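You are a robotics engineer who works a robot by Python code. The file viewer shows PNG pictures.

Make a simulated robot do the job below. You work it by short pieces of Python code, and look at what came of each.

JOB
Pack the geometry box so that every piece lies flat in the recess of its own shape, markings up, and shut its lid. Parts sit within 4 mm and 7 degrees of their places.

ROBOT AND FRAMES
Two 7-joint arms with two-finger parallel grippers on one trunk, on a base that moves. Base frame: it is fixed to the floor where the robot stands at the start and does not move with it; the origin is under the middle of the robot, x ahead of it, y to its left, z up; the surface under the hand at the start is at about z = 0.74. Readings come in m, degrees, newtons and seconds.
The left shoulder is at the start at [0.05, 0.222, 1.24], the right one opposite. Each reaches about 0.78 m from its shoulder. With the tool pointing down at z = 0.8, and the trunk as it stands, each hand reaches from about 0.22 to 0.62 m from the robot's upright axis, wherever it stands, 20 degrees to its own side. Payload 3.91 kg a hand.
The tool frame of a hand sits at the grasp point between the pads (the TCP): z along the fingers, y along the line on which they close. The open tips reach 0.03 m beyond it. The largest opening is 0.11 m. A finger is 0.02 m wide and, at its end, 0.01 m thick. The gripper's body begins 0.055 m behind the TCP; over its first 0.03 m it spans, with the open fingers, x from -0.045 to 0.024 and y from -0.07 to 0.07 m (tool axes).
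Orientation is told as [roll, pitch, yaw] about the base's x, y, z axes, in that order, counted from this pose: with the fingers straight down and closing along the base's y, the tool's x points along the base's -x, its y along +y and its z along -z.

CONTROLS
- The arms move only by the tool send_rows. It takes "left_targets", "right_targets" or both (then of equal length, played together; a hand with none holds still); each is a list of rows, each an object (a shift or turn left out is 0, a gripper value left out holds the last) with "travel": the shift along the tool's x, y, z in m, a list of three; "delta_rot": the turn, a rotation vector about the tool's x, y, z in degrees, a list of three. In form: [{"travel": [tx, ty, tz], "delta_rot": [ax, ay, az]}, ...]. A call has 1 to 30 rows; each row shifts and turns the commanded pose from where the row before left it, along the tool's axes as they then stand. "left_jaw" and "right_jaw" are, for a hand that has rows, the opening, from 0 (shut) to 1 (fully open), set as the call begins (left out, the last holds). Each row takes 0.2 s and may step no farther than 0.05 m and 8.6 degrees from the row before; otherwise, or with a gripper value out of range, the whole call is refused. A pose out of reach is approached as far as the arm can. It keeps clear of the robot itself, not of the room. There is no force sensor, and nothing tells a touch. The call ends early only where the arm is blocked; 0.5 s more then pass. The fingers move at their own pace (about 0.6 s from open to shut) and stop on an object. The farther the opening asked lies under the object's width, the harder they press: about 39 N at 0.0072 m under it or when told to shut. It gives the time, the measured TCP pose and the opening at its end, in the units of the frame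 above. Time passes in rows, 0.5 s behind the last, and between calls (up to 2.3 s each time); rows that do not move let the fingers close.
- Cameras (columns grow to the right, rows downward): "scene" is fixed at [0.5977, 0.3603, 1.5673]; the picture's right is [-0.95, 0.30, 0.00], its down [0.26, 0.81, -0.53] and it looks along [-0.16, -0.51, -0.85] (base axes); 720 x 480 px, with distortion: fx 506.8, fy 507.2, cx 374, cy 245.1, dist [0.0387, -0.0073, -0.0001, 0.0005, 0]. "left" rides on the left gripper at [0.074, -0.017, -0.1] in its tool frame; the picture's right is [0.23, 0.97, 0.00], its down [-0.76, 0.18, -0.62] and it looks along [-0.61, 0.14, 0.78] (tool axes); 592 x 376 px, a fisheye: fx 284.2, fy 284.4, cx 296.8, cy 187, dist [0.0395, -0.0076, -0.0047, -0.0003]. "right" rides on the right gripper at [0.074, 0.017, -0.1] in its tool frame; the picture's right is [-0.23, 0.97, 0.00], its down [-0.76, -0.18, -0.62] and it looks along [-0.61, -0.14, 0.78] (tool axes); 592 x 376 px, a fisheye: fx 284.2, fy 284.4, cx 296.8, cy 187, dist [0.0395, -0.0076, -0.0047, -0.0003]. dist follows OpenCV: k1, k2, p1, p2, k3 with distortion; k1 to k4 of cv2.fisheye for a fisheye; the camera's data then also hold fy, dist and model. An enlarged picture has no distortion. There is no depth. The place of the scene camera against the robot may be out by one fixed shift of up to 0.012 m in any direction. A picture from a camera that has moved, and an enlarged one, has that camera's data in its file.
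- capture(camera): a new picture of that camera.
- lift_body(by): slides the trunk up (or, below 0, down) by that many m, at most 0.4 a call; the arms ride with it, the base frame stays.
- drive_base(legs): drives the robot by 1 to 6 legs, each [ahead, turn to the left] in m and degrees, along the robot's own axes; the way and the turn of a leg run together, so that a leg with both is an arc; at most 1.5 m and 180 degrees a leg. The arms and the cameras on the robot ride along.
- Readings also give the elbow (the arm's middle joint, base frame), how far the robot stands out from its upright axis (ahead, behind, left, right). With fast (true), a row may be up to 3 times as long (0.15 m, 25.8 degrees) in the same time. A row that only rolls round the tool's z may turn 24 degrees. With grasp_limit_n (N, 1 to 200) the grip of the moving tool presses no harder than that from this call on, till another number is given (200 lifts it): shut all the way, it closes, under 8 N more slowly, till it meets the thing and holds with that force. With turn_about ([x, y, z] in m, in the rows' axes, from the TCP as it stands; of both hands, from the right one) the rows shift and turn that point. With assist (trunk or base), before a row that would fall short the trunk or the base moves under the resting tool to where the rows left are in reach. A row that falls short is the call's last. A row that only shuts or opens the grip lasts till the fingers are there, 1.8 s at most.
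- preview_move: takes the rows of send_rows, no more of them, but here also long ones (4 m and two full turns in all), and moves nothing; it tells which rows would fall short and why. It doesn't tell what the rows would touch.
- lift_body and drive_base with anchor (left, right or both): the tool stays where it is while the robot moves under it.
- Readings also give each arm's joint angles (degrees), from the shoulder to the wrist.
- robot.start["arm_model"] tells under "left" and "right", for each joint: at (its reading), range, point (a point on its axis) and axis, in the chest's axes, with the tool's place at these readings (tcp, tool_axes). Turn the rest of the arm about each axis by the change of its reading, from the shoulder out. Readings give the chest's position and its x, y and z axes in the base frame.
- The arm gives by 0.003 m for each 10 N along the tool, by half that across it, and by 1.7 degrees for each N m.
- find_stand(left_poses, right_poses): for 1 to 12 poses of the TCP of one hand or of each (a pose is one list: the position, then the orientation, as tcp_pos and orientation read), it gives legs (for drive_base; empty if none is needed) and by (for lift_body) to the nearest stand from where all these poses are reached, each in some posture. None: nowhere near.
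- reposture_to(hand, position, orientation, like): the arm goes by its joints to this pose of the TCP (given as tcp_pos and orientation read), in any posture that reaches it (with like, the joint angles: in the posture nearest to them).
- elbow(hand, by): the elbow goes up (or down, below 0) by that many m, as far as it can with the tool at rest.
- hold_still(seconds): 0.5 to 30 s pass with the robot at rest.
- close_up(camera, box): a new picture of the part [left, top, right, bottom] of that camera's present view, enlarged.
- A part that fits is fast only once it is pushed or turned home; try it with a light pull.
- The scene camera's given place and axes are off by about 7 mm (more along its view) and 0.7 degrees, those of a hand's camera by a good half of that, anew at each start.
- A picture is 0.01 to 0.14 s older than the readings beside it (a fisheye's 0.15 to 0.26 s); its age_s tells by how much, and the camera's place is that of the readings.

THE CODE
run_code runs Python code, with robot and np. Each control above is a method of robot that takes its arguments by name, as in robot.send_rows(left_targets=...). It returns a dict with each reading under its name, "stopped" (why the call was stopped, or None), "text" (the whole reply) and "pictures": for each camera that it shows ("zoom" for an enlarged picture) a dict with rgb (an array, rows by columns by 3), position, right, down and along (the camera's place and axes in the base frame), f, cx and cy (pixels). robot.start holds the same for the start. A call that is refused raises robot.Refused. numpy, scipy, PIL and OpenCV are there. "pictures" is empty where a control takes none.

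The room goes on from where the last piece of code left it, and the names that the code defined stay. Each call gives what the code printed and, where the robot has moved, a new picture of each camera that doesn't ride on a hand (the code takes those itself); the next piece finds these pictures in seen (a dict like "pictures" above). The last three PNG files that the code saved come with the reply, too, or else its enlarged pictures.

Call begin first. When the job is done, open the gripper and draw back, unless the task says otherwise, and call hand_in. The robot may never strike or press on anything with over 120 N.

Request:
begin()

```text
The code runs in /workdir/runs/start0.
clock: 0.0
left_tcp_pos: [0.3615, 0.1779, 1.0859]
left_orientation: [0.1, 0.0, 0.0]
left_grip_width: 0.1102
left_joint angles: [76.2, 49.1, -66.8, 122.5, -90.9, 105.5, -108.6]
left_elbow: [0.2565, 0.438, 1.1971]
right_tcp_pos: [0.5024, -0.2447, 0.9571]
right_orientation: [0.1, -0.1, 0.0]
right_grip_width: 0.11
right_joint angles: [42.0, -17.5, 26.0, 84.0, -33.1, -115.2, -25.2]
right_elbow: [0.254, -0.141, 1.0386]
trunk travel left (down, up): [-0.482, 0.0]
robot x, y, heading: [-0.003, 0.0005, -0.0]
stands out: [0.548, 0.293, 0.502, 0.315]
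chest position: [0.0005, -0.0, 1.2419]
chest axes: [[1.0, 0.0, 0.0], [0.0, 1.0, 0.0], [0.0, 0.0, 1.0]]
at 0 s; pictures: scene
```

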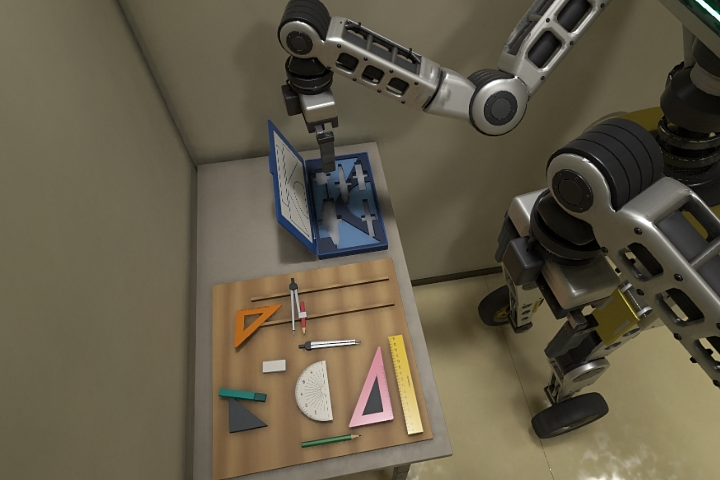

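```python
from PIL import Image
import cv2
print(robot.start.keys())
for k,v in robot.start.items():
    if k not in ('pictures',): print(k, v)
p=robot.start['pictures']['scene']
print({k:v for k,v in p.items() if k!='rgb'})
z=robot.close_up(camera='scene', box=[250,110,430,270])
Image.fromarray(z['pictures']['zoom']['rgb']).save('a.png')
print({k:v for k,v in z['pictures']['zoom'].items() if k!='rgb'}, z['pictures']['zoom']['rgb'].shape)
z=robot.close_up(camera='scene', box=[200,250,460,480])
Image.fromarray(z['pictures']['zoom']['rgb']).save('b.png')
```

```text
dict_keys(['stopped', 'text', 'clock', 'left_tcp_pos', 'left_orientation', 'left_grip_width', 'left_joint angles', 'left_elbow', 'right_tcp_pos', 'right_orientation', 'right_grip_width', 'right_joint angles', 'right_elbow', 'trunk travel left (down, up)', 'robot x, y, heading', 'stands out', 'chest position', 'chest axes', 'pictures', 'arm_model'])
stopped None
text clock: 0.0
left_tcp_pos: [0.3615, 0.1779, 1.0859]
left_orientation: [0.1, 0.0, 0.0]
left_grip_width: 0.1102
left_joint angles: [76.2, 49.1, -66.8, 122.5, -90.9, 105.5, -108.6]
left_elbow: [0.2565, 0.438, 1.1971]
right_tcp_pos: [0.5024, -0.2447, 0.9571]
right_orientation: [0.1, -0.1, 0.0]
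right_grip_width: 0.11
right_joint angles: [42.0, -17.5, 26.0, 84.0, -33.1, -115.2, -25.2]
right_elbow: [0.254, -0.141, 1.0386]
trunk travel left (down, up): [-0.482, 0.0]
robot x, y, heading: [-0.003, 0.0005, -0.0]
stands out: [0.548, 0.293, 0.502, 0.315]
chest position: [0.0005, -0.0, 1.2419]
chest axes: [[1.0, 0.0, 0.0], [0.0, 1.0, 0.0], [0.0, 0.0, 1.0]]
clock 0.0
left_tcp_pos [0.3615, 0.1779, 1.0859]
left_orientation [0.1, 0.0, 0.0]
left_grip_width 0.1102
left_joint angles [76.2, 49.1, -66.8, 122.5, -90.9, 105.5, -108.6]
left_elbow [0.2565, 0.438, 1.1971]
right_tcp_pos [0.5024, -0.2447, 0.9571]
right_orientation [0.1, -0.1, 0.0]
right_grip_width 0.11
right_joint angles [42.0, -17.5, 26.0, 84.0, -33.1, -115.2, -25.2]
right_elbow [0.254, -0.141, 1.0386]
trunk travel left (down, up) [-0.482, 0.0]
robot x, y, heading [-0.003, 0.0005, -0.0]
stands out [0.548, 0.293, 0.502, 0.315]
chest position [0.0005, -0.0, 1.2419]
chest axes [[1.0, 0.0, 0.0], [0.0, 1.0, 0.0], [0.0, 0.0, 1.0]]
arm_model {'left': {'at': [76.24, 49.1, -66.77, 122.5, -90.86, 105.51, -108.56], 'range': [[-66.0, 170.0], [-23.0, 147.0], [-147.0, 147.0], [2.0, 144.0], [-164.0, 164.0], [-115.0, 115.0], [-172.0, 172.0]], 'point': [[0.05, 0.1578, 0.0], [0.05, 0.2222, 0.0], [0.1068, 0.2897, -0.0139], [0.2546, 0.4352, -0.042], [0.3019, 0.3573, -0.0176], [0.3619, 0.1783, 0.0348], [0.3619, 0.1784, -0.0202]], 'axis': [[0.0, -1.0, 0.0], [0.2378, 0.0, 0.9713], [-0.6359, -0.7559, 0.1557], [0.0711, -0.2583, -0.9635], [-0.3065, 0.9135, -0.2675], [0.948, 0.3181, 0.0002], [-0.0002, 0.0, 1.0]], 'slides': [False, False, False, False, False, False, False], 'tcp': [0.3619, 0.1784, -0.1552], 'tool_axes': [[-1.0, 0.0002, -0.0002], [0.0002, 1.0, 0.0], [0.0002, 0.0, -1.0]]}, 'right': {'at': [42.04, -17.47, 26.03, 84.01, -33.13, -115.17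, -25.2], 'range': [[-66.0, 170.0], [-23.0, 147.0], [-147.0, 147.0], [2.0, 144.0], [-164.0, 164.0], [-115.0, 115.0], [-172.0, 172.0]], 'point': [[0.05, -0.1578, 0.0], [0.05, -0.2222, 0.0], [0.107, -0.1954, -0.0632], [0.2552, -0.1413, -0.2007], [0.3417, -0.1699, -0.1765], [0.502, -0.2453, -0.0928], [0.5021, -0.2454, -0.1478]], 'axis': [[0.0, -1.0, 0.0], [-0.7426, 0.0, -0.6697], [0.6388, 0.3001, -0.7084], [-0.1453, -0.8571, -0.4942], [0.8181, -0.385, 0.4272], [-0.4258, -0.9048, -0.0001], [0.002, -0.0008, -1.0]], 'slides': [False, False, False, False, False, False, False], 'tcp': [0.5023, -0.2455, -0.2828], 'tool_axes': [[-1.0, 0.0, -0.002], [0.0, 1.0, -0.0008], [0.002, -0.0008, -1.0]]}}
{'position': array([0.5977, 0.3603, 1.5673]), 'right': array([-0.9529,  0.3033,  0.    ]), 'down': array([ 0.257 ,  0.8073, -0.5312]), 'along': array([-0.1611, -0.5061, -0.8473]), 'f': 506.8, 'cx': 374.0, 'cy': 245.1, 'fy': 507.2, 'dist': array([ 0.0387, -0.0073, -0.0001,  0.0005,  0.    ]), 'model': 'radial', 'age_s': 0.027}
{'position': array([0.5977, 0.3603, 1.5673]), 'right': array([-0.9529,  0.3033,  0.    ]), 'down': array([ 0.257 ,  0.8073, -0.5312]), 'along': array([-0.1611, -0.5061, -0.8473]), 'f': 1531.8, 'cx': 462.3, 'cy': 406.8, 'age_s': 0.027} (482, 720, 3)
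at 0 s; pictures: a.png, b.png
```

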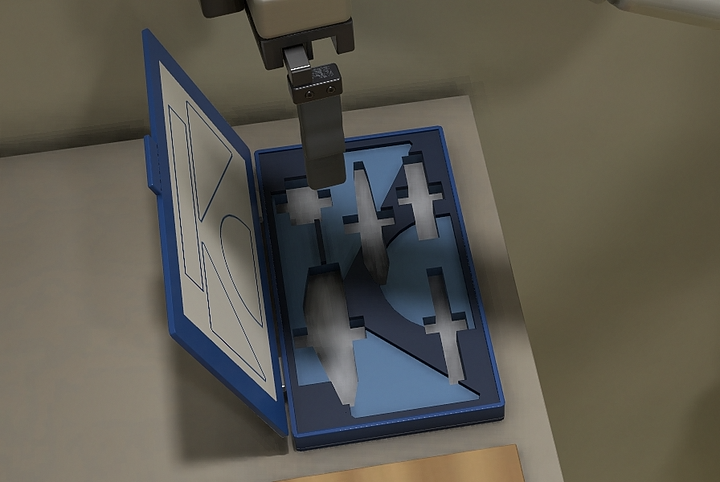

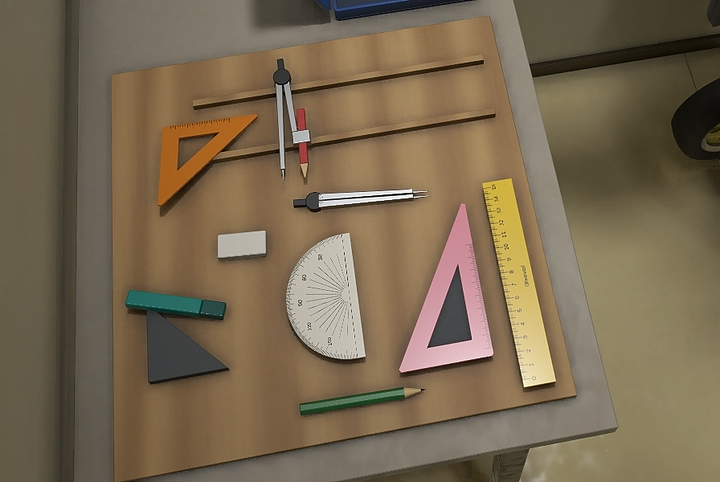

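```python
for c in ('left','right'):
    r=robot.capture(camera=c)
    p=r['pictures'][c]
    print({k:v for k,v in p.items() if k!='rgb'})
    Image.fromarray(p['rgb']).resize((1184,752),Image.LANCZOS).save(c+'.png')
z=robot.close_up(camera='scene', box=[290,145,400,265])
Image.fromarray(z['pictures']['zoom']['rgb']).save('a.png')
print({k:v for k,v in z['pictures']['zoom'].items() if k!='rgb'}, z['pictures']['zoom']['rgb'].shape)
```

```text
{'position': array([0.2871, 0.1615, 1.1845]), 'right': array([-0.2267,  0.974 ,  0.0017]), 'down': array([0.761 , 0.1761, 0.6244]), 'along': array([ 0.6078,  0.1428, -0.7811]), 'f': 284.2, 'cx': 296.8, 'cy': 187.0, 'fy': 284.4, 'dist': array([ 0.0395, -0.0076, -0.0047, -0.0003]), 'model': 'fisheye', 'age_s': 0.184}
{'position': array([ 0.4297, -0.2282,  1.0569]), 'right': array([ 0.2276,  0.9738, -0.0019]), 'down': array([ 0.7609, -0.1766,  0.6245]), 'along': array([ 0.6077, -0.1435, -0.7811]), 'f': 284.2, 'cx': 296.8, 'cy': 187.0, 'fy': 284.4, 'dist': array([ 0.0395, -0.0076, -0.0047, -0.0003]), 'model': 'fisheye', 'age_s': 0.234}
{'position': array([0.5977, 0.3603, 1.5673]), 'right': array([-0.9529,  0.3033,  0.    ]), 'down': array([ 0.257 ,  0.8073, -0.5312]), 'along': array([-0.1611, -0.5061, -0.8473]), 'f': 2041.3, 'cx': 476.5, 'cy': 402.0, 'age_s': 0.027} (482, 720, 3)
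at 0 s; pictures: left.png, right.png, a.png
```

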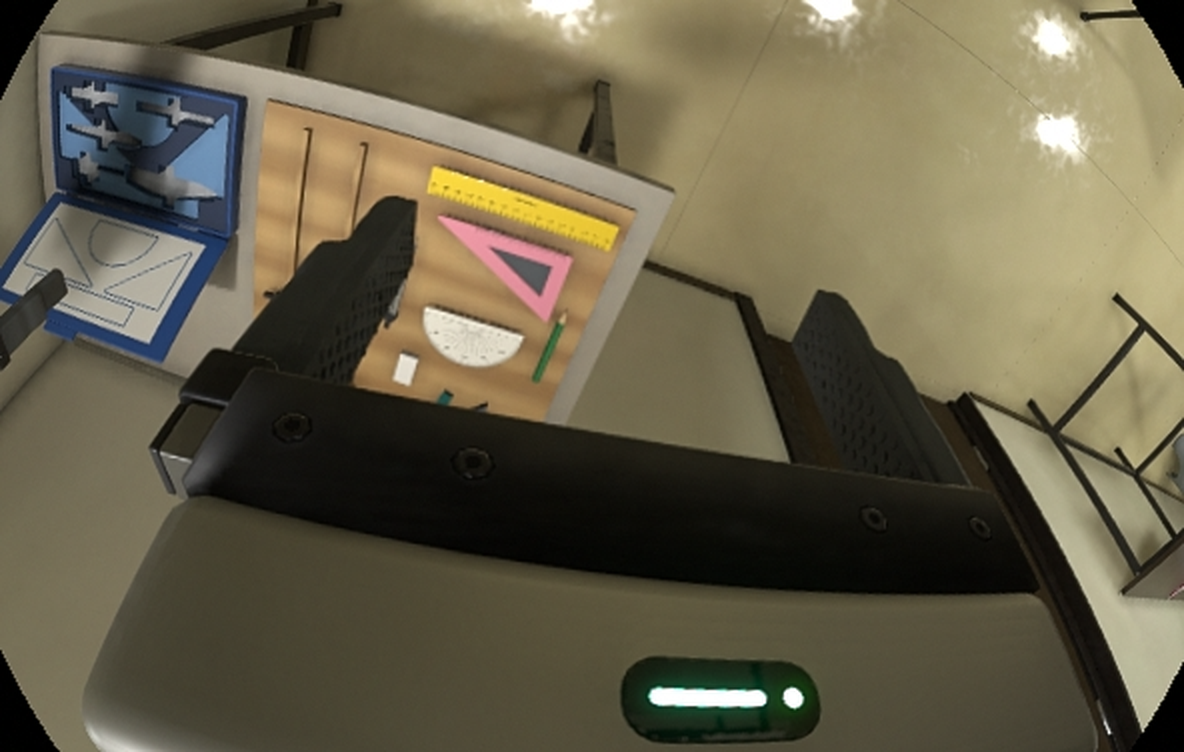

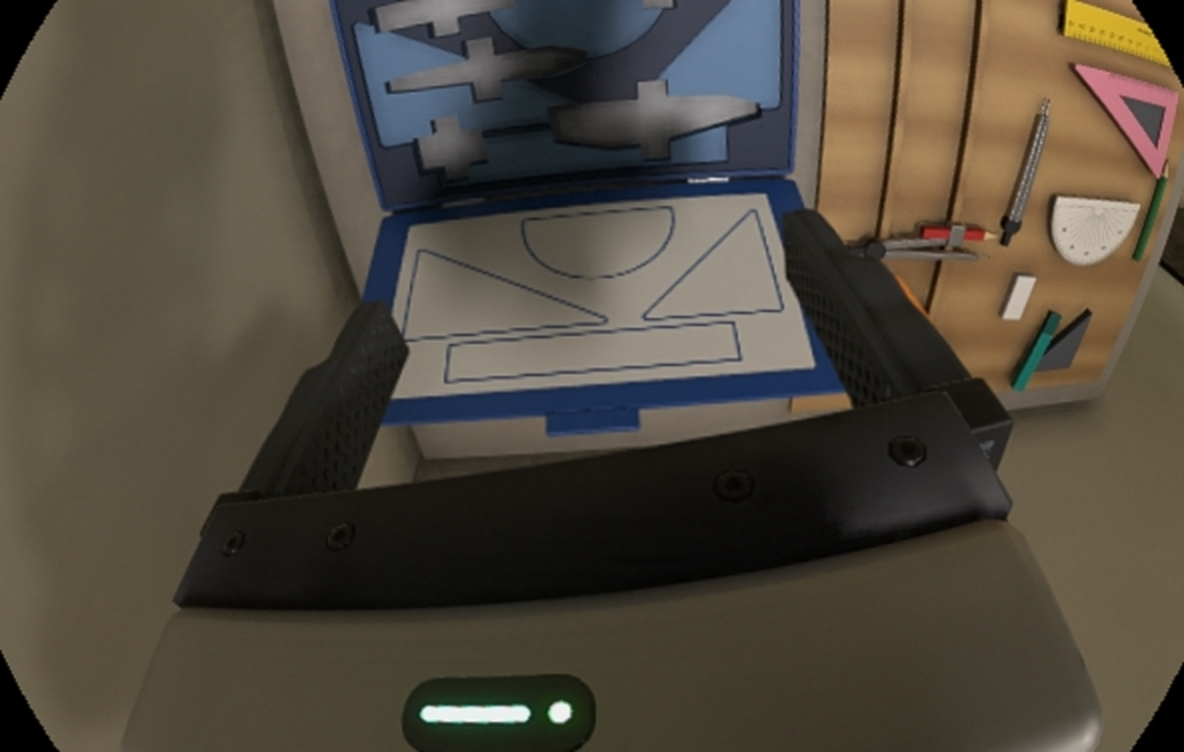

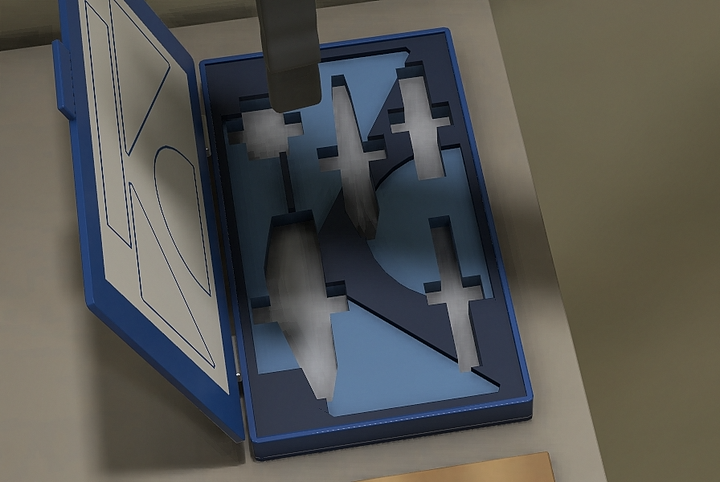

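```python
import time
from scipy.spatial.transform import Rotation as Rot
from PIL import ImageDraw
def proj(p, X):
    X=np.atleast_2d(np.asarray(X,float))-p['position']
    x=X@p['right']; y=X@p['down']; z=X@p['along']
    f=p['f']; fy=p.get('fy',f); m=p.get('model'); d=p.get('dist')
    if m=='fisheye':
        r=np.hypot(x,y); th=np.arctan2(r,z)
        td=th*(1+d[0]*th**2+d[1]*th**4+d[2]*th**6+d[3]*th**8)
        s=td/np.maximum(r,1e-12); u=x*s; v=y*s
    else:
        u=x/z; v=y/z
        if d is not None:
            r2=u*u+v*v; k=1+d[0]*r2+d[1]*r2**2+d[4]*r2**3
            u,v=u*k+2*d[2]*u*v+d[3]*(r2+2*u*u), v*k+d[2]*(r2+2*v*v)+2*d[3]*u*v
    return np.stack([u*f+p['cx'], v*fy+p['cy']],-1)
def ray(p, uv):
    uv=np.atleast_2d(np.asarray(uv,float)); f=p['f']; fy=p.get('fy',f); m=p.get('model'); d=p.get('dist')
    K=np.array([[f,0,p['cx']],[0,fy,p['cy']],[0,0,1]])
    if m=='fisheye':
        u=(uv[:,0]-p['cx'])/f; v=(uv[:,1]-p['cy'])/fy; td=np.hypot(u,v); th=td.copy()
        for _ in range(20): th=td/(1+d[0]*th**2+d[1]*th**4+d[2]*th**6+d[3]*th**8)
        s=np.sin(th)/np.maximum(td,1e-12); c=np.stack([u*s,v*s,np.cos(th)],-1)
    else:
        n=cv2.undistortPoints(uv.reshape(-1,1,2),K,None if d is None else np.array(d)).reshape(-1,2)
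        c=np.c_[n,np.ones(len(n))]
    D=c[:,:1]*p['right']+c[:,1:2]*p['down']+c[:,2:3]*p['along']
    return D/np.linalg.norm(D,axis=1,keepdims=True)
def onz(p,uv,z):
    D=ray(p,uv); t=(z-p['position'][2])/D[:,2]
    return p['position']+D*t[:,None]
def ortho(p,x0,x1,y0,y1,z,res=0.0005):
    # picture: up = +x, left = +y
    xs=np.arange(x1,x0,-res); ys=np.arange(y1,y0,-res)
    Y,X=np.meshgrid(ys,xs)
    uv=proj(p,np.c_[X.ravel(),Y.ravel(),np.full(X.size,z)]).astype(np.float32)
    return cv2.remap(p['rgb'],uv[:,0].reshape(X.shape),uv[:,1].reshape(X.shape),cv2.INTER_CUBIC)
def grid(im,x0,x1,y0,y1,res,step=0.02):
    I=Image.fromarray(im).convert('RGB'); d=ImageDraw.Draw(I,'RGBA')
    for x in np.arange(np.ceil(x0/step-1e-6)*step,x1,step):
        r=(x1-x)/res; d.line([(0,r),(I.width,r)],fill=(255,0,0,50)); d.text((2,r),'%.2f'%x,fill=(255,255,0,255))
    for y in np.arange(np.ceil(y0/step-1e-6)*step,y1,step):
        c=(y1-y)/res; d.line([(c,0),(c,I.height)],fill=(255,0,0,50)); d.text((c+1,2),'%.2f'%y,fill=(255,255,0,255))
    return I
ps=robot.close_up(camera='scene', box=[120,130,520,480])['pictures']['zoom']
B=(0.30,0.82,-0.52,0.22)
grid(ortho(ps,*B,0.745,0.0007),*B,0.0007,0.05).save('a.png')
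```

```text
at 0 s; pictures: a.png
```

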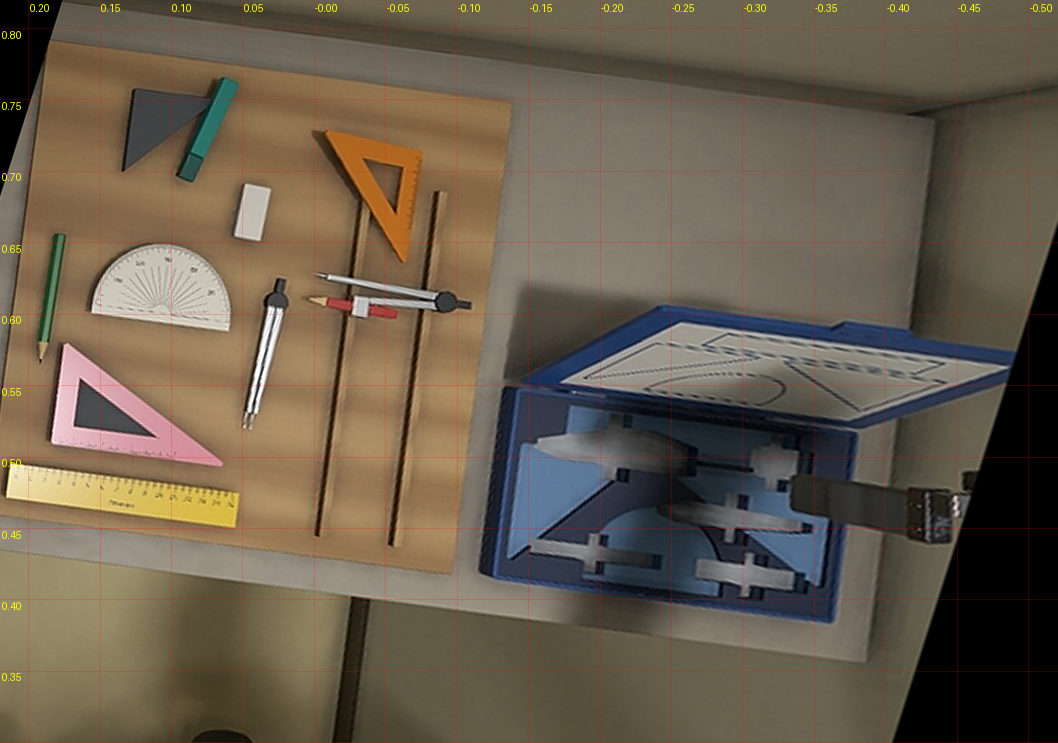

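```python
R0=np.diag([-1.,1,-1])
def Rof(o): return Rot.from_euler('xyz',o,degrees=True).as_matrix()@R0
def oof(R): return Rot.from_matrix(R@R0).as_euler('xyz',degrees=True)
S={'last':robot.start}
def upd(r):
    if 'left_tcp_pos' in r: S['last']=r
    return r
def pose(h):
    r=S['last']; return np.array(r[h+'_tcp_pos'],float), Rof(r[h+'_orientation'])
def rows_between(p0,Ra,p1,Rb,step=0.03,astep=7.0,nmin=1):
    rv=Rot.from_matrix(Ra.T@Rb).as_rotvec()
    n=int(max(nmin,np.ceil(np.linalg.norm(p1-p0)/step),np.ceil(np.degrees(np.linalg.norm(rv))/astep)))
    rows=[]; R=Ra.copy(); dR=Rot.from_rotvec(rv/n).as_matrix()
    for i in range(n):
        rows.append({'travel':[float(v) for v in R.T@((p1-p0)/n)],'delta_rot':[float(v) for v in np.degrees(rv/n)]})
        R=R@dR
    return rows
def show(r,h=None):
    for k in ([h] if h else ['left','right']):
        print(k,r[k+'_tcp_pos'],r[k+'_orientation'],'w',r[k+'_grip_width'],'q',r[k+'_joint angles'])
    if r['stopped']: print('STOPPED',r['stopped'])
def asR(o):
    o=np.asarray(o,float); return o if o.shape==(3,3) else Rof(o)
def prev(h,p1,o):
    p0,Ra=pose(h)
    rows=rows_between(p0,Ra,np.array(p1,float),asR(o),step=0.05,astep=8.5)[:30]
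    r=robot.preview_move(**{h+'_targets':rows}); return r['text']
def move(h,p1,o=None,step=0.03,astep=7.0,jaw=None,verbose=True,**kw):
    p0,Ra=pose(h); Rb=Ra if o is None else asR(o)
    rows=rows_between(p0,Ra,np.array(p1,float),Rb,step,astep)
    for i in range(0,len(rows),30):
        a={h+'_targets':rows[i:i+30]}; a.update(kw)
        if jaw is not None: a[h+'_jaw']=jaw
        r=upd(robot.send_rows(**a))
        if r['stopped']: break
    if verbose or r['stopped']: show(r,h)
    return r
print(prev('left',[0.50,0.12,0.95],[0,15,0]))
print(prev('left',[0.58,0.10,0.92],[0,15,0]))
print(robot.find_stand(left_poses=[[0.73,0.07,0.77,0,0,0],[0.48,0.13,0.77,0,0,0],[0.68,-0.04,0.77,0,0,0]])['text'])
```

```text
every row is in reach
left hand would fall short: row 6 (row 6: the arm is stretched; short by 0.019 m and 1.0 degrees; no clear posture reaches the last pose from here; it does with the base 0.1 m ahead and 0.0 to the left; it does with the tool turned by [0.0, -30.0, 0.0] degrees about the base axes; with assist the robot looks for a place from which the rows are in reach)
legs: [[0.15, 0.0], [0.0, -30.0]]
by: -0.1
at 0 s; pictures: scene
```

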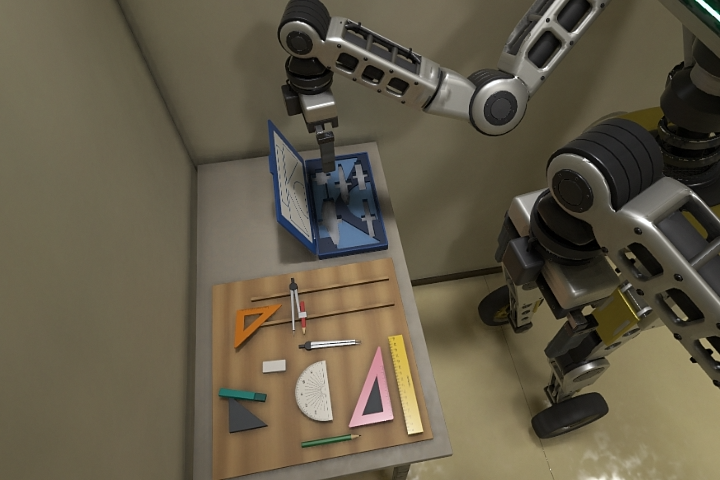

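```python
SH=[]
def snap(h,box=None,name=None,scale=2):
    r=robot.capture(camera=h) if box is None else robot.close_up(camera=h,box=[int(b) for b in box])
    p=dict(r['pictures'][h if box is None else 'zoom'])
    if h!='scene':
        rr=r if h+'_tcp_pos' in r else S['last']
        p['tcp']=np.array(rr[h+'_tcp_pos']); p['R']=Rof(rr[h+'_orientation'])
    p['hand']=h; p['id']=len(SH); SH.append(p)
    if name:
        I=Image.fromarray(p['rgb'])
        if scale!=1: I=I.resize((int(I.width*scale),int(I.height*scale)),Image.LANCZOS)
        I.save(name)
    return p
move('left',[0.50,0.10,0.93],[0,0,0])
robot.hold_still(seconds=0.5)
p=snap('left',name='a.png'); print(p['id'],p['tcp'],p['position'])
p=snap('left',[120,0,420,200],name='b.png'); print({k:v for k,v in p.items() if k!='rgb'},p['rgb'].shape)
print(robot.capture(camera='left').keys())
```

```text
left [0.5008, 0.1009, 0.9272] [0.1, 0.2, -0.1] w 0.1102 q [69.6, 22.9, -81.8, 77.1, -108.2, 86.1, -126.5]
0 [0.5008 0.1009 0.9272] [0.4263 0.0838 1.0262]
{'position': array([0.4263, 0.0838, 1.0262]), 'right': array([-0.2271,  0.9739, -0.0011]), 'down': array([0.761 , 0.1782, 0.6238]), 'along': array([ 0.6076,  0.1408, -0.7817]), 'f': 430.8, 'cx': 360.9, 'cy': 475.4, 'age_s': 0.167, 'tcp': array([0.5008, 0.1009, 0.9272]), 'R': array([[-0.99999238,  0.00175142, -0.00348759],
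       [ 0.00174532,  0.99999694,  0.00175142],
       [ 0.00349065,  0.00174532, -0.99999238]]), 'hand': 'left', 'id': 1} (592, 592, 3)
dict_keys(['stopped', 'text', 'taken', 'pictures'])
at 3 s; pictures: scene, a.png, b.png
```

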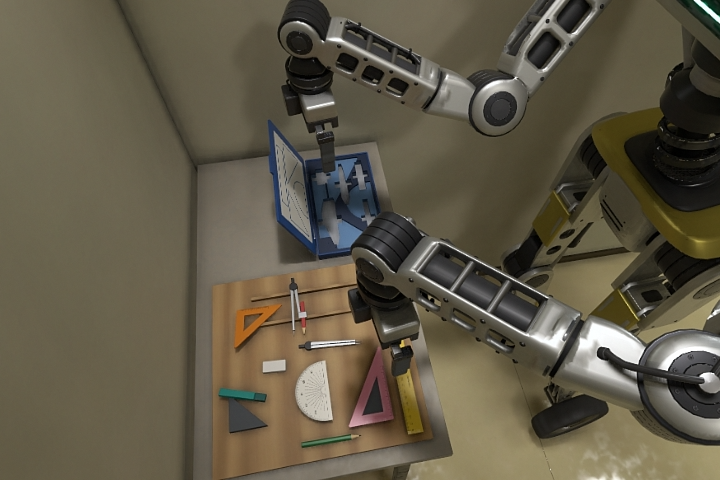

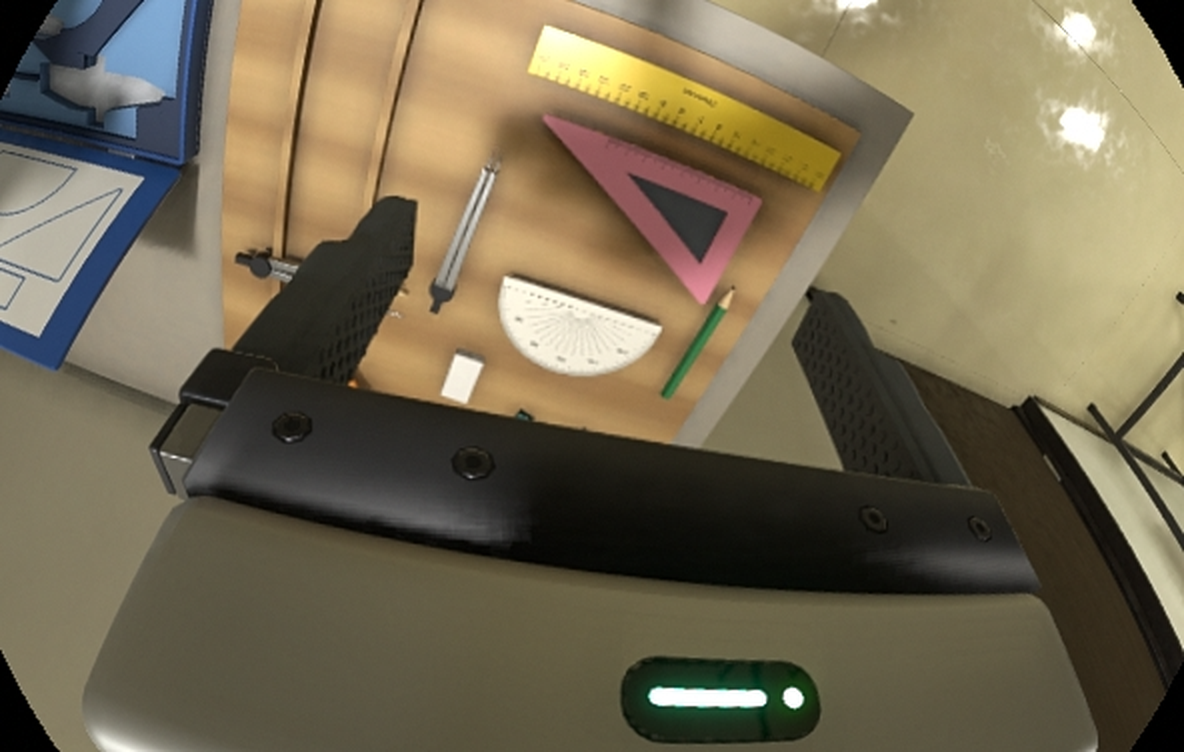

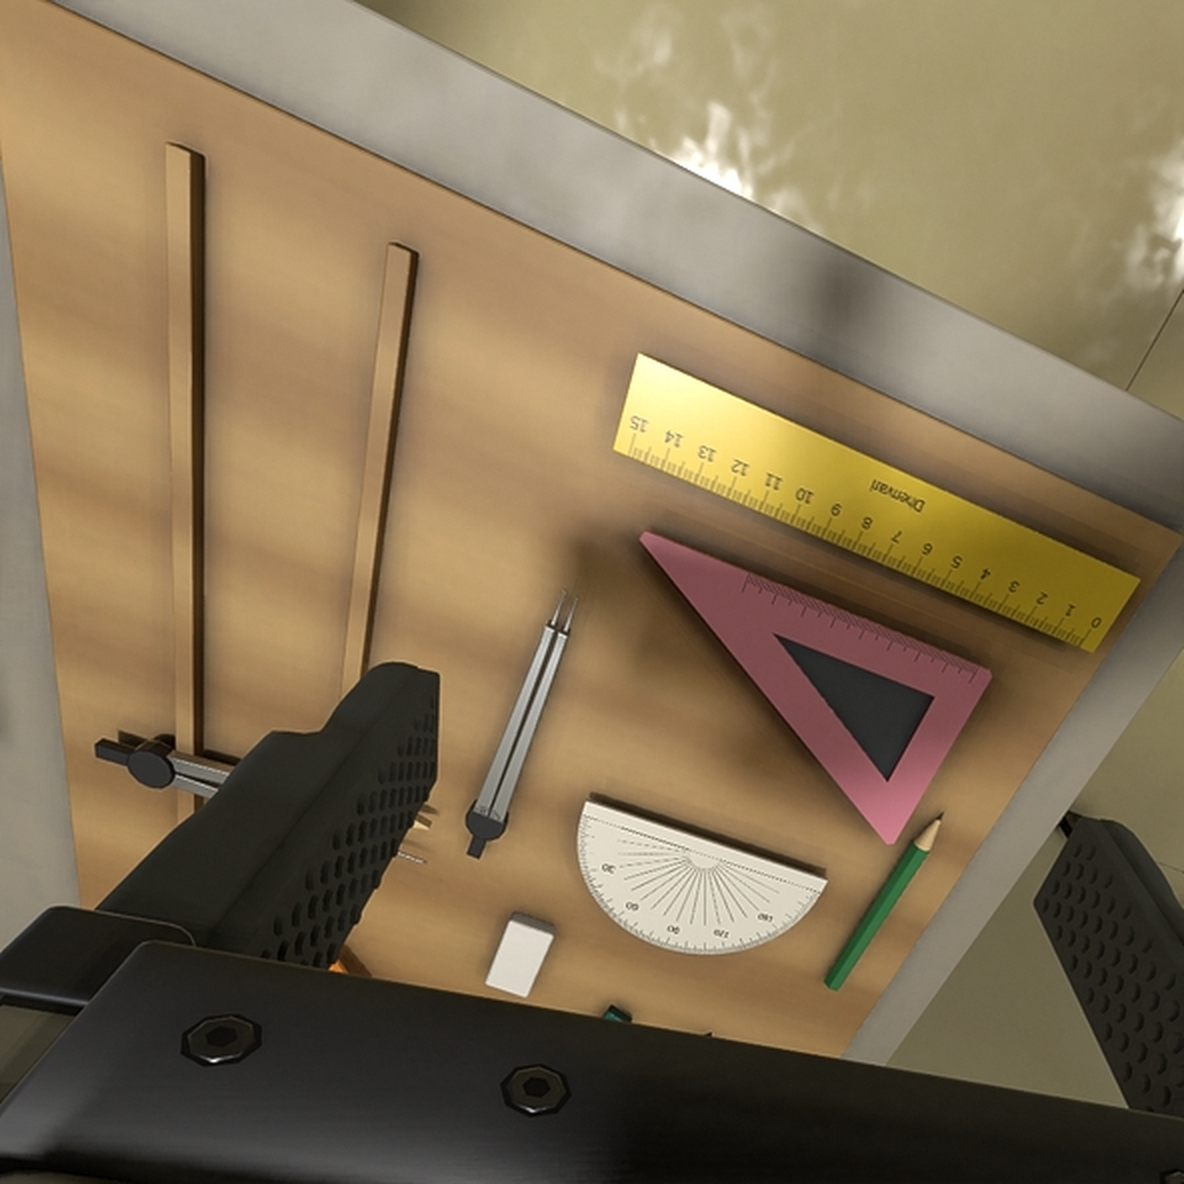

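```python
snap('scene',[210,375,290,440],name='a.png',scale=1.5)
snap('scene',[222,290,312,355],name='b.png',scale=1.5)
snap('scene',[270,270,370,355],name='c.png',scale=1.5)
```

```text
at 3 s; pictures: a.png, b.png, c.png
```

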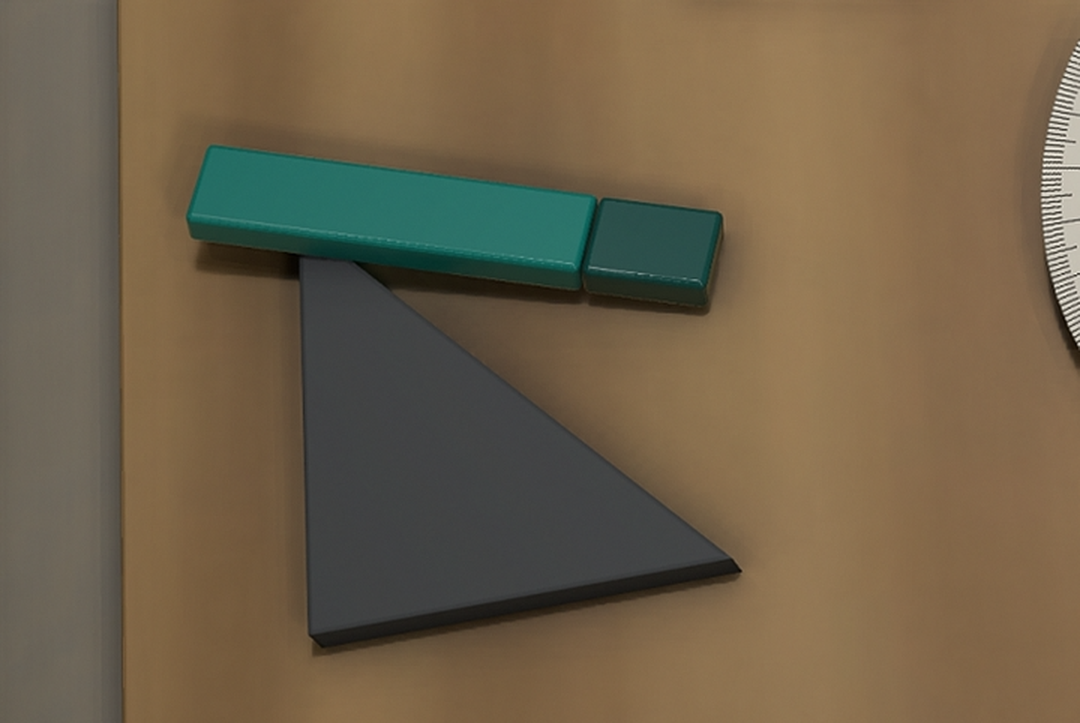

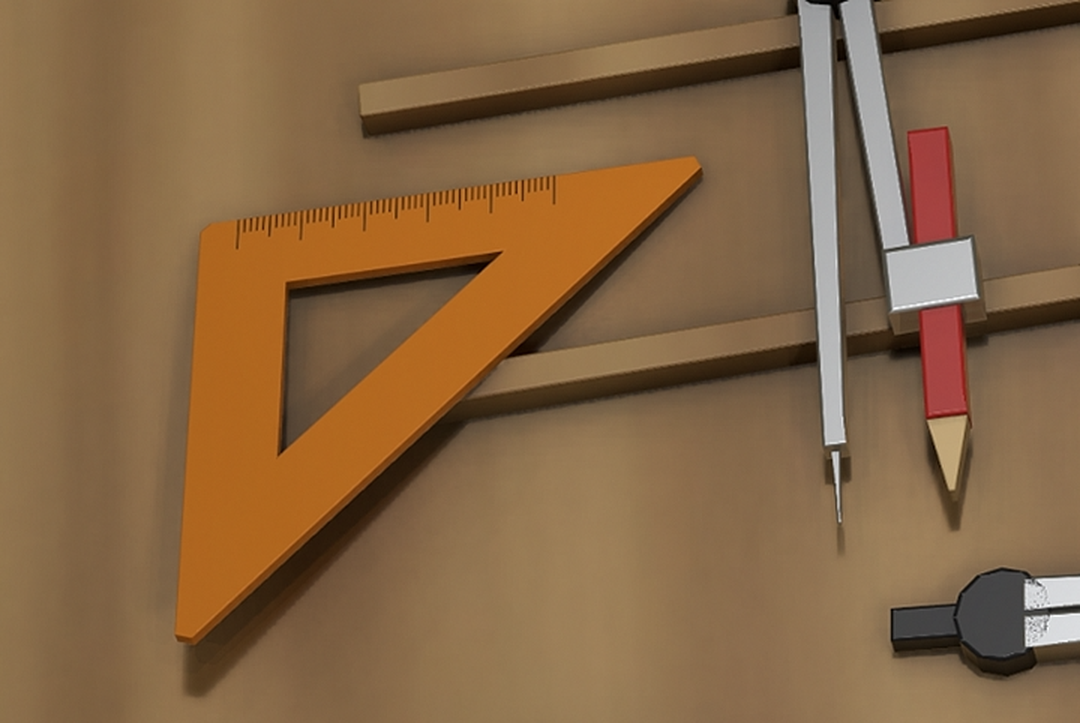

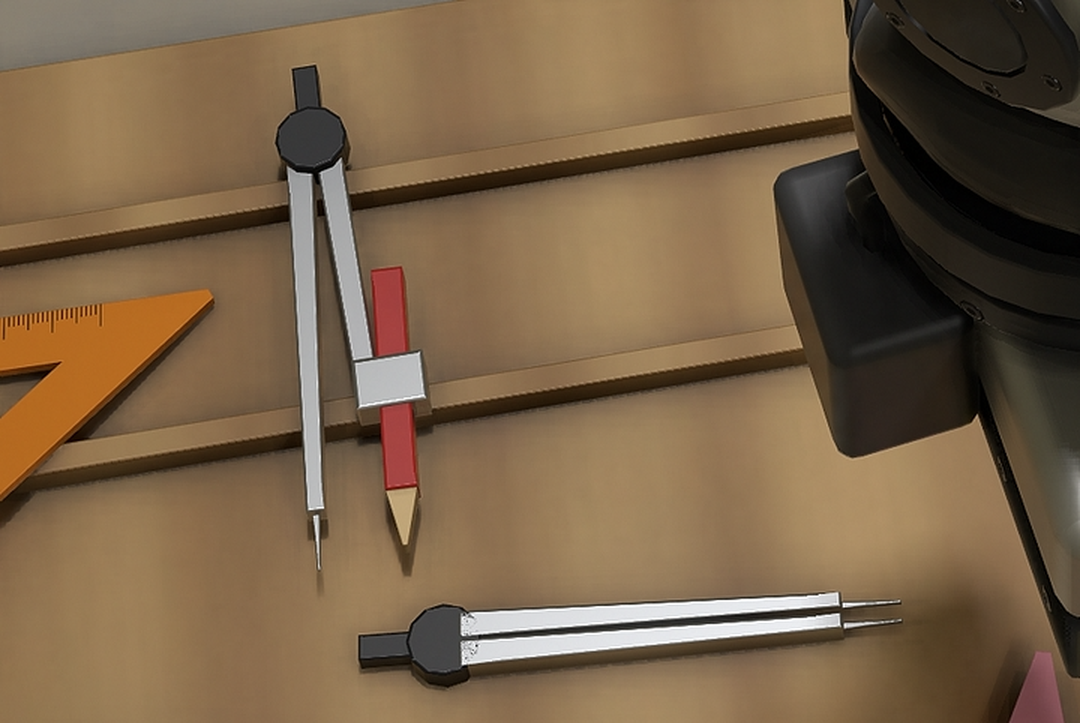

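```python
def zoomat(h,X,half,name=None,scale=2):
    # enlarged picture round the world point X, half = half width in m
    if h=='scene': p=robot.start['pictures']['scene']
    else: p=robot.capture(camera=h)['pictures'][h]
    X=np.array(X,float); c=proj(p,X)[0]; d=np.linalg.norm(X-p['position']); w=half/d*p['f']
    H,W=p['rgb'].shape[:2]
    box=[max(0,c[0]-w),max(0,c[1]-w),min(W,c[0]+w),min(H,c[1]+w)]
    return snap(h,np.round(box),name,scale)
move('right',[0.44,-0.25,0.95],[0,0,0])
move('right',[0.43,-0.25,0.89],[0,5,0])
robot.hold_still(seconds=0.5)
p=snap('right',name='a.png')
p=zoomat('right',[0.47,-0.24,0.765],0.12,'b.png'); print(p['id'],p['f'])
```

```text
right [0.4876, -0.2472, 0.9548] [0.1, -0.2, 0.0] w 0.11 q [40.4, -19.5, 27.4, 88.0, -35.5, -115.5, -27.9]
right [0.4322, -0.2465, 0.8922] [0.2, 5.1, 0.1] w 0.11 q [27.9, -20.3, 26.6, 93.8, -33.4, -114.0, -28.8]
6 501.0
at 5 s; pictures: scene, a.png, b.png
```

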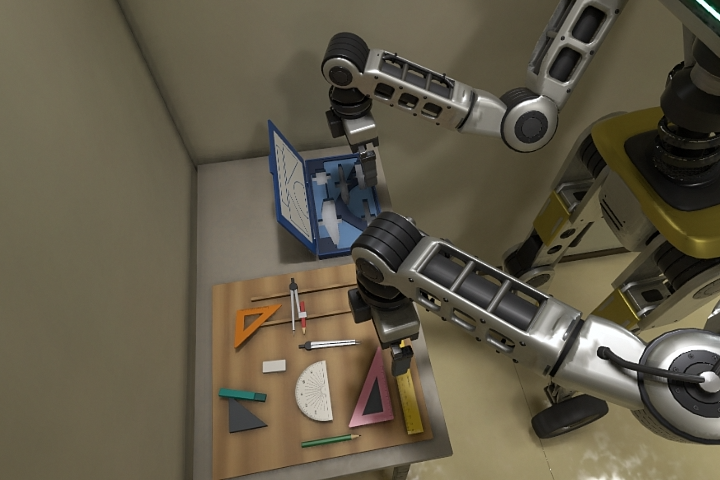

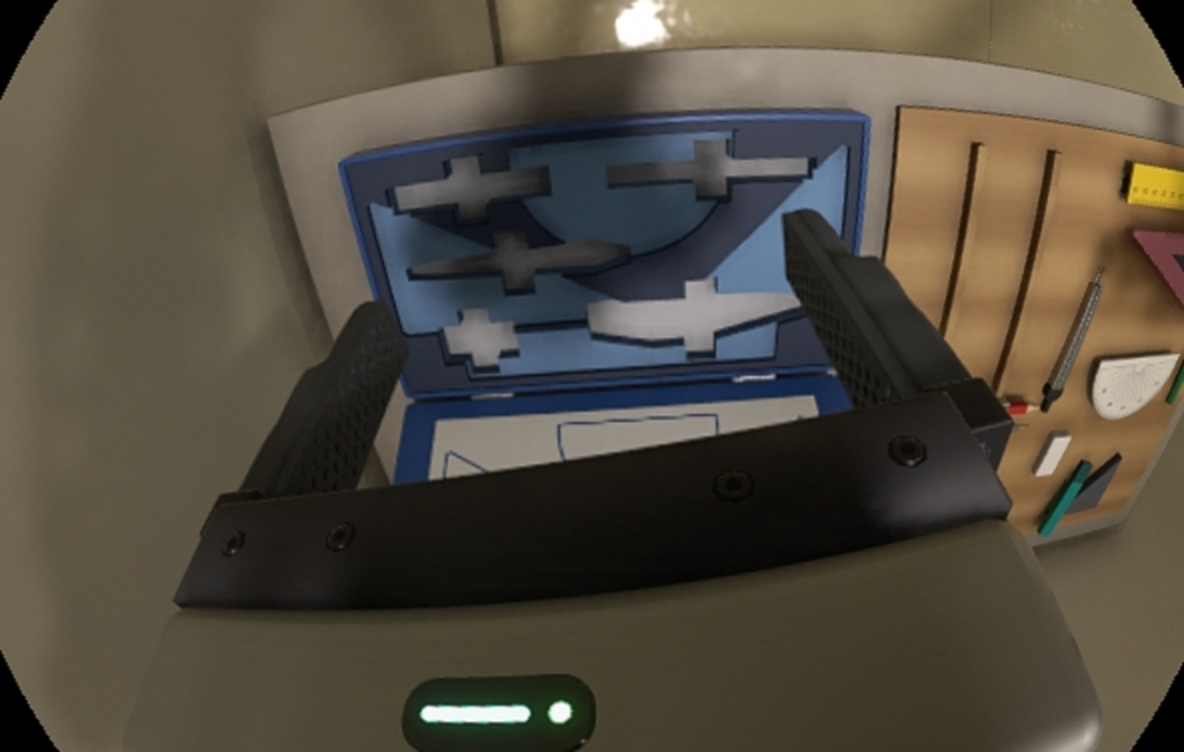

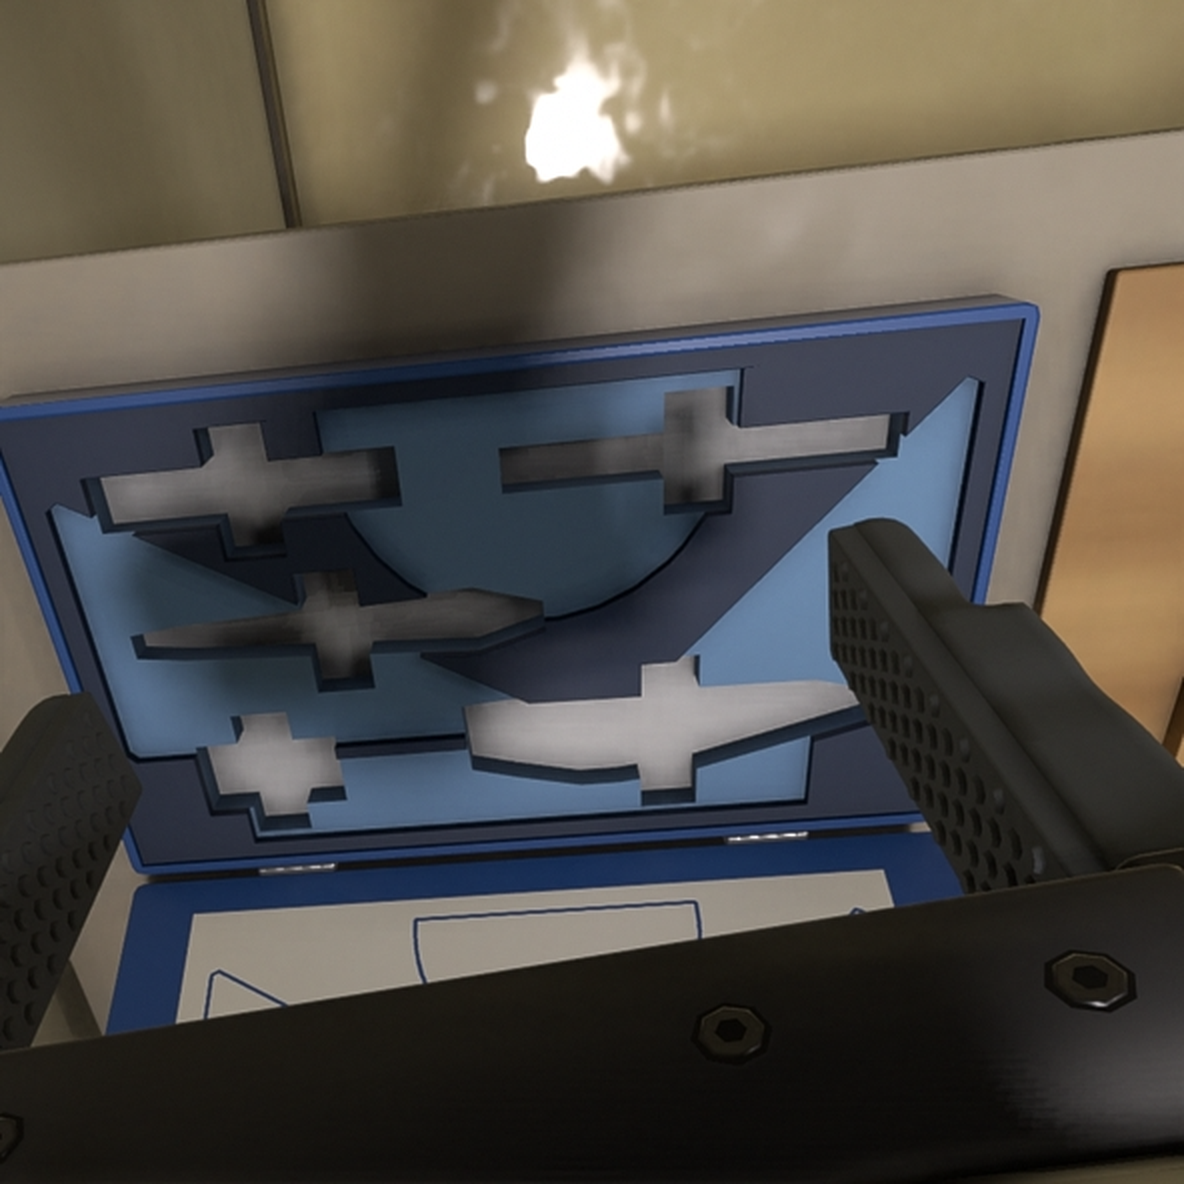

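```python
sc=seen['scene']
print('baseboard',onz(sc,[[412,286],[500,272]],0.0))
print('table corners',onz(sc,[[197,166],[377,142],[453,455]],0.74))
print('wheels',onz(sc,[[570,425],[492,312]],0.03))
pl=robot.start['pictures']['scene']
Image.fromarray(ortho(pl,-0.5,0.9,-0.9,0.6,0.0,0.002)).save('a.png')
grid(ortho(pl,-0.5,0.9,-0.9,0.6,0.0,0.002),-0.5,0.9,-0.9,0.6,0.002,0.1).save('a.png')
snap('scene',[380,250,720,480],'b.png',1.5)
print(S['last']['text'])
```

```text
baseboard [[ 0.22477987 -0.37624744  0.        ]
 [-0.08935203 -0.33472553  0.        ]]
table corners [[ 0.73852045 -0.43657145  0.74      ]
 [ 0.35284693 -0.38717464  0.74      ]
 [ 0.44018309  0.26131627  0.74      ]]
wheels [[-0.04993479  0.20184276  0.03      ]
 [ 0.01358928 -0.19202181  0.03      ]]
clock: 4.4
left_tcp_pos: [0.5007, 0.1011, 0.9275]
left_orientation: [0.0, 0.0, 0.0]
left_grip_width: 0.1102
left_joint angles: [69.4, 23.0, -81.8, 77.2, -108.4, 85.8, -126.4]
left_elbow: [0.3149, 0.3197, 1.1455]
right_tcp_pos: [0.4322, -0.2465, 0.8922]
right_orientation: [0.2, 5.1, 0.1]
right_grip_width: 0.11
right_joint angles: [27.9, -20.3, 26.6, 93.8, -33.4, -114.0, -28.8]
right_elbow: [0.1989, -0.1276, 0.9983]
right joints allow a turn about the tool's z of: [10.0, 0.0]
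trunk travel left (down, up): [-0.482, 0.0]
robot x, y, heading: [-0.003, 0.0005, -0.0]
stands out: [0.548, 0.293, 0.387, 0.318]
chest position: [0.0005, -0.0005, 1.2406]
chest axes: [[1.0, 0.0, 0.0], [0.0, 1.0, 0.0], [0.0, 0.0, 1.0]]
at 5 s; pictures: a.png, b.png
```

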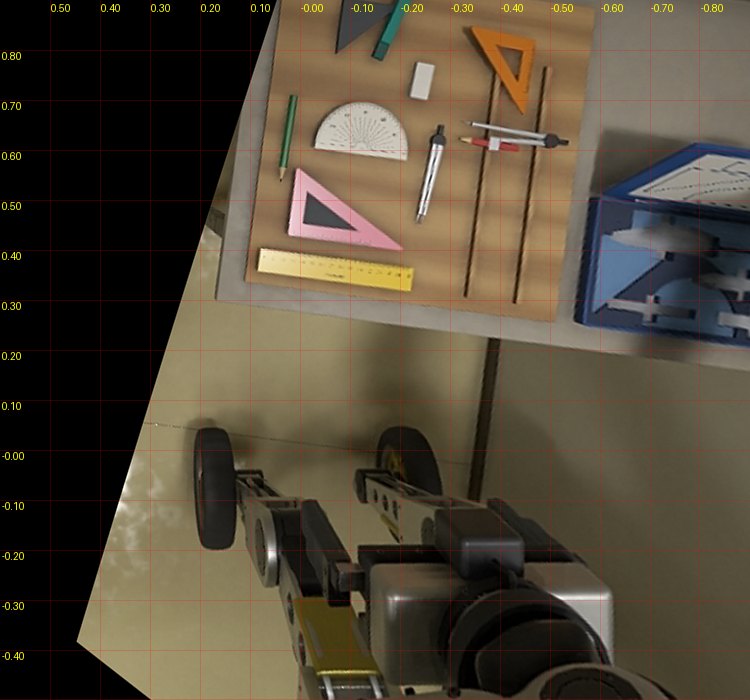

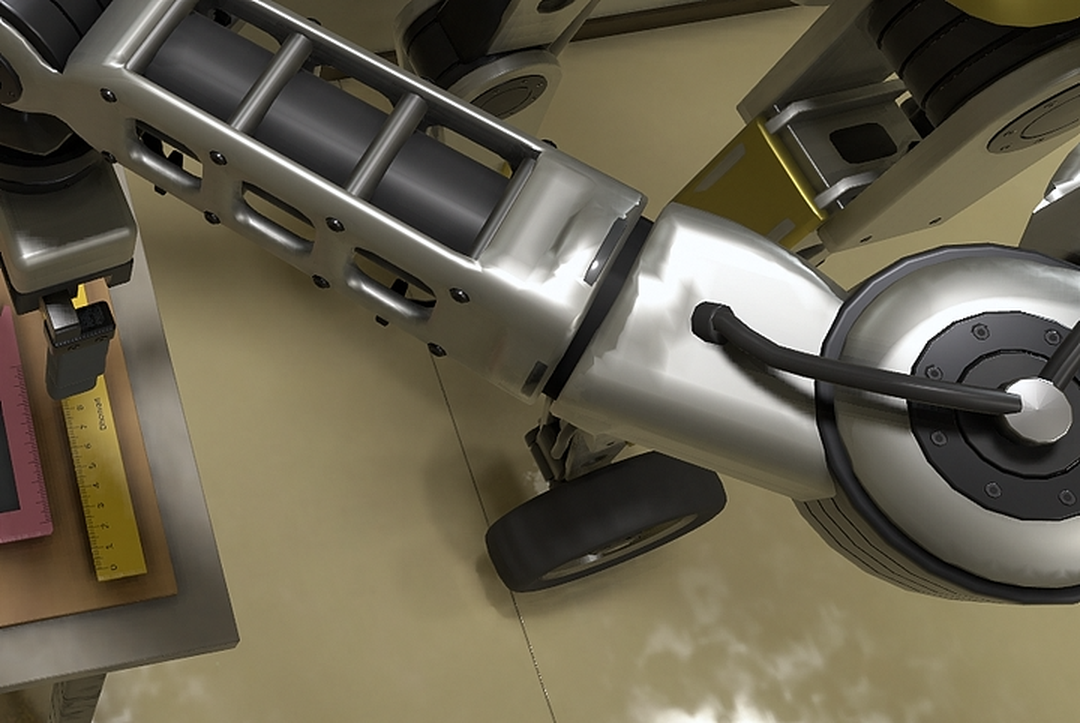

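```python
def tri(obs):
    A=np.zeros((3,3)); b=np.zeros(3); L=[]
    for p,uv in obs:
        d=ray(p,uv)[0]; M=np.eye(3)-np.outer(d,d); A+=M; b+=M@p['position']; L.append((M,p['position']))
    X=np.linalg.solve(A,b)
    return X,[round(float(np.linalg.norm(M@(X-c)))*1000,2) for M,c in L]
np.set_printoptions(precision=4,suppress=True,linewidth=160)
s0=robot.start['pictures']['scene']
z1={k:s0[k] for k in ('position','right','down','along')}; z1.update(f=1531.8,cx=462.3,cy=406.8)
print('lid top +y',tri([(z1,[170,337]),(SH[0],[55/2,368/2])]))
print('box front +y rim',tri([(z1,[505,405]),(SH[6],[1038/2,305/2])]))
print('box back +y rim',tri([(z1,[292,433]),(SH[0],[190/2,160/2])]))
print('box back -y rim',tri([(z1,[255,151]),(SH[6],[135/2,872/2])]))
P=[[0.47,0.13,0.78,0,0,-97],[0.53,0.14,0.78,0,0,-97],[0.61,0.18,0.78,0,0,-7],[0.73,0.07,0.78,0,0,-25],[0.70,-0.04,0.78,0,0,-7],
   [0.42,-0.31,0.78,0,0,-97],[0.50,-0.33,0.78,0,0,-97],[0.50,-0.33,0.88,0,0,-97],[0.73,0.07,0.88,0,0,-25],[0.43,-0.19,0.78,0,0,-97],[0.60,-0.26,0.93,0,0,-97]]
print(robot.find_stand(left_poses=P)['text'])
print(robot.find_stand(right_poses=P)['text'])
```

```text
lid top +y (array([ 0.6059, -0.1485,  0.8683]), [1.23, 1.23])
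box front +y rim (array([ 0.4169, -0.1219,  0.7491]), [0.93, 0.93])
box back +y rim (array([ 0.5499, -0.1454,  0.7318]), [6.55, 6.55])
box back -y rim (array([ 0.5172, -0.3775,  0.7491]), [1.78, 1.78])
legs: [[0.075, 0.0], [0.0, -60.0]]
by: -0.1
legs: [[0.0, 45.0], [0.2121, 0.0], [0.0, -15.0]]
by: -0.1
at 5 s; pictures: scene
```

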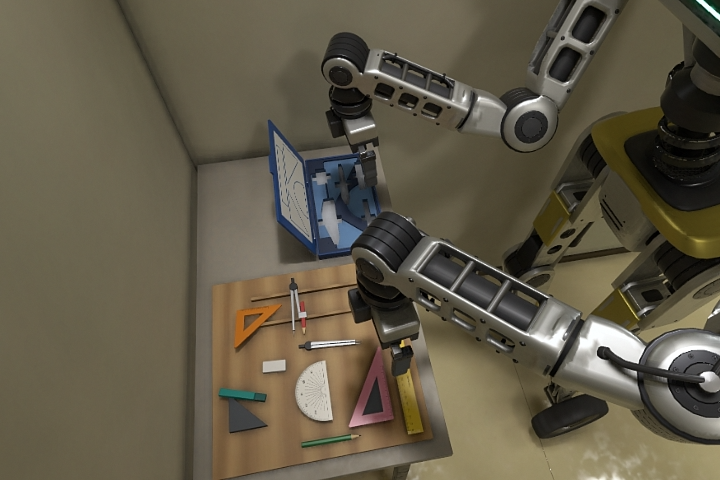

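```python
def move(h,p1,o=None,step=0.03,astep=7.0,jaw=None,verbose=True,**kw):
    p0,Ra=pose(h); Rb=Ra if o is None else asR(o)
    rows=rows_between(p0,Ra,np.array(p1,float),Rb,step,astep)
    for i in range(0,len(rows),30):
        a={h+'_targets':rows[i:i+30]}; a.update(kw)
        if jaw is not None: a[h+'_jaw']=jaw
        r=upd(robot.send_rows(**a))
        if r['stopped']: break
    if verbose or r['stopped']: show(r,h)
    p,R=pose(h); e=np.linalg.norm(p-np.array(p1)); ea=np.degrees(Rot.from_matrix(R.T@Rb).magnitude())
    if e>0.006 or ea>2: 
        print('!! SHORT',e,ea,r['text'])
    return r
B=(-0.6,1.0,-0.2,1.6)
grid(ortho(SH[0],*B,0.0,0.002),*B,0.002,0.1).save('a.png')
print(prev('right',[0.46,-0.22,0.96],[0,-10,0]))
print(prev('left',[0.36,0.25,1.0],[0,0,60]))
```

```text
right hand would fall short: row 1 (row 1: the arm would meet the robot's body; short by 0.004 m and 1.0 degrees; another posture of the arm reaches the last pose; with assist the robot looks for a place from which the rows are in reach)
every row is in reach
at 5 s; pictures: scene, a.png
```

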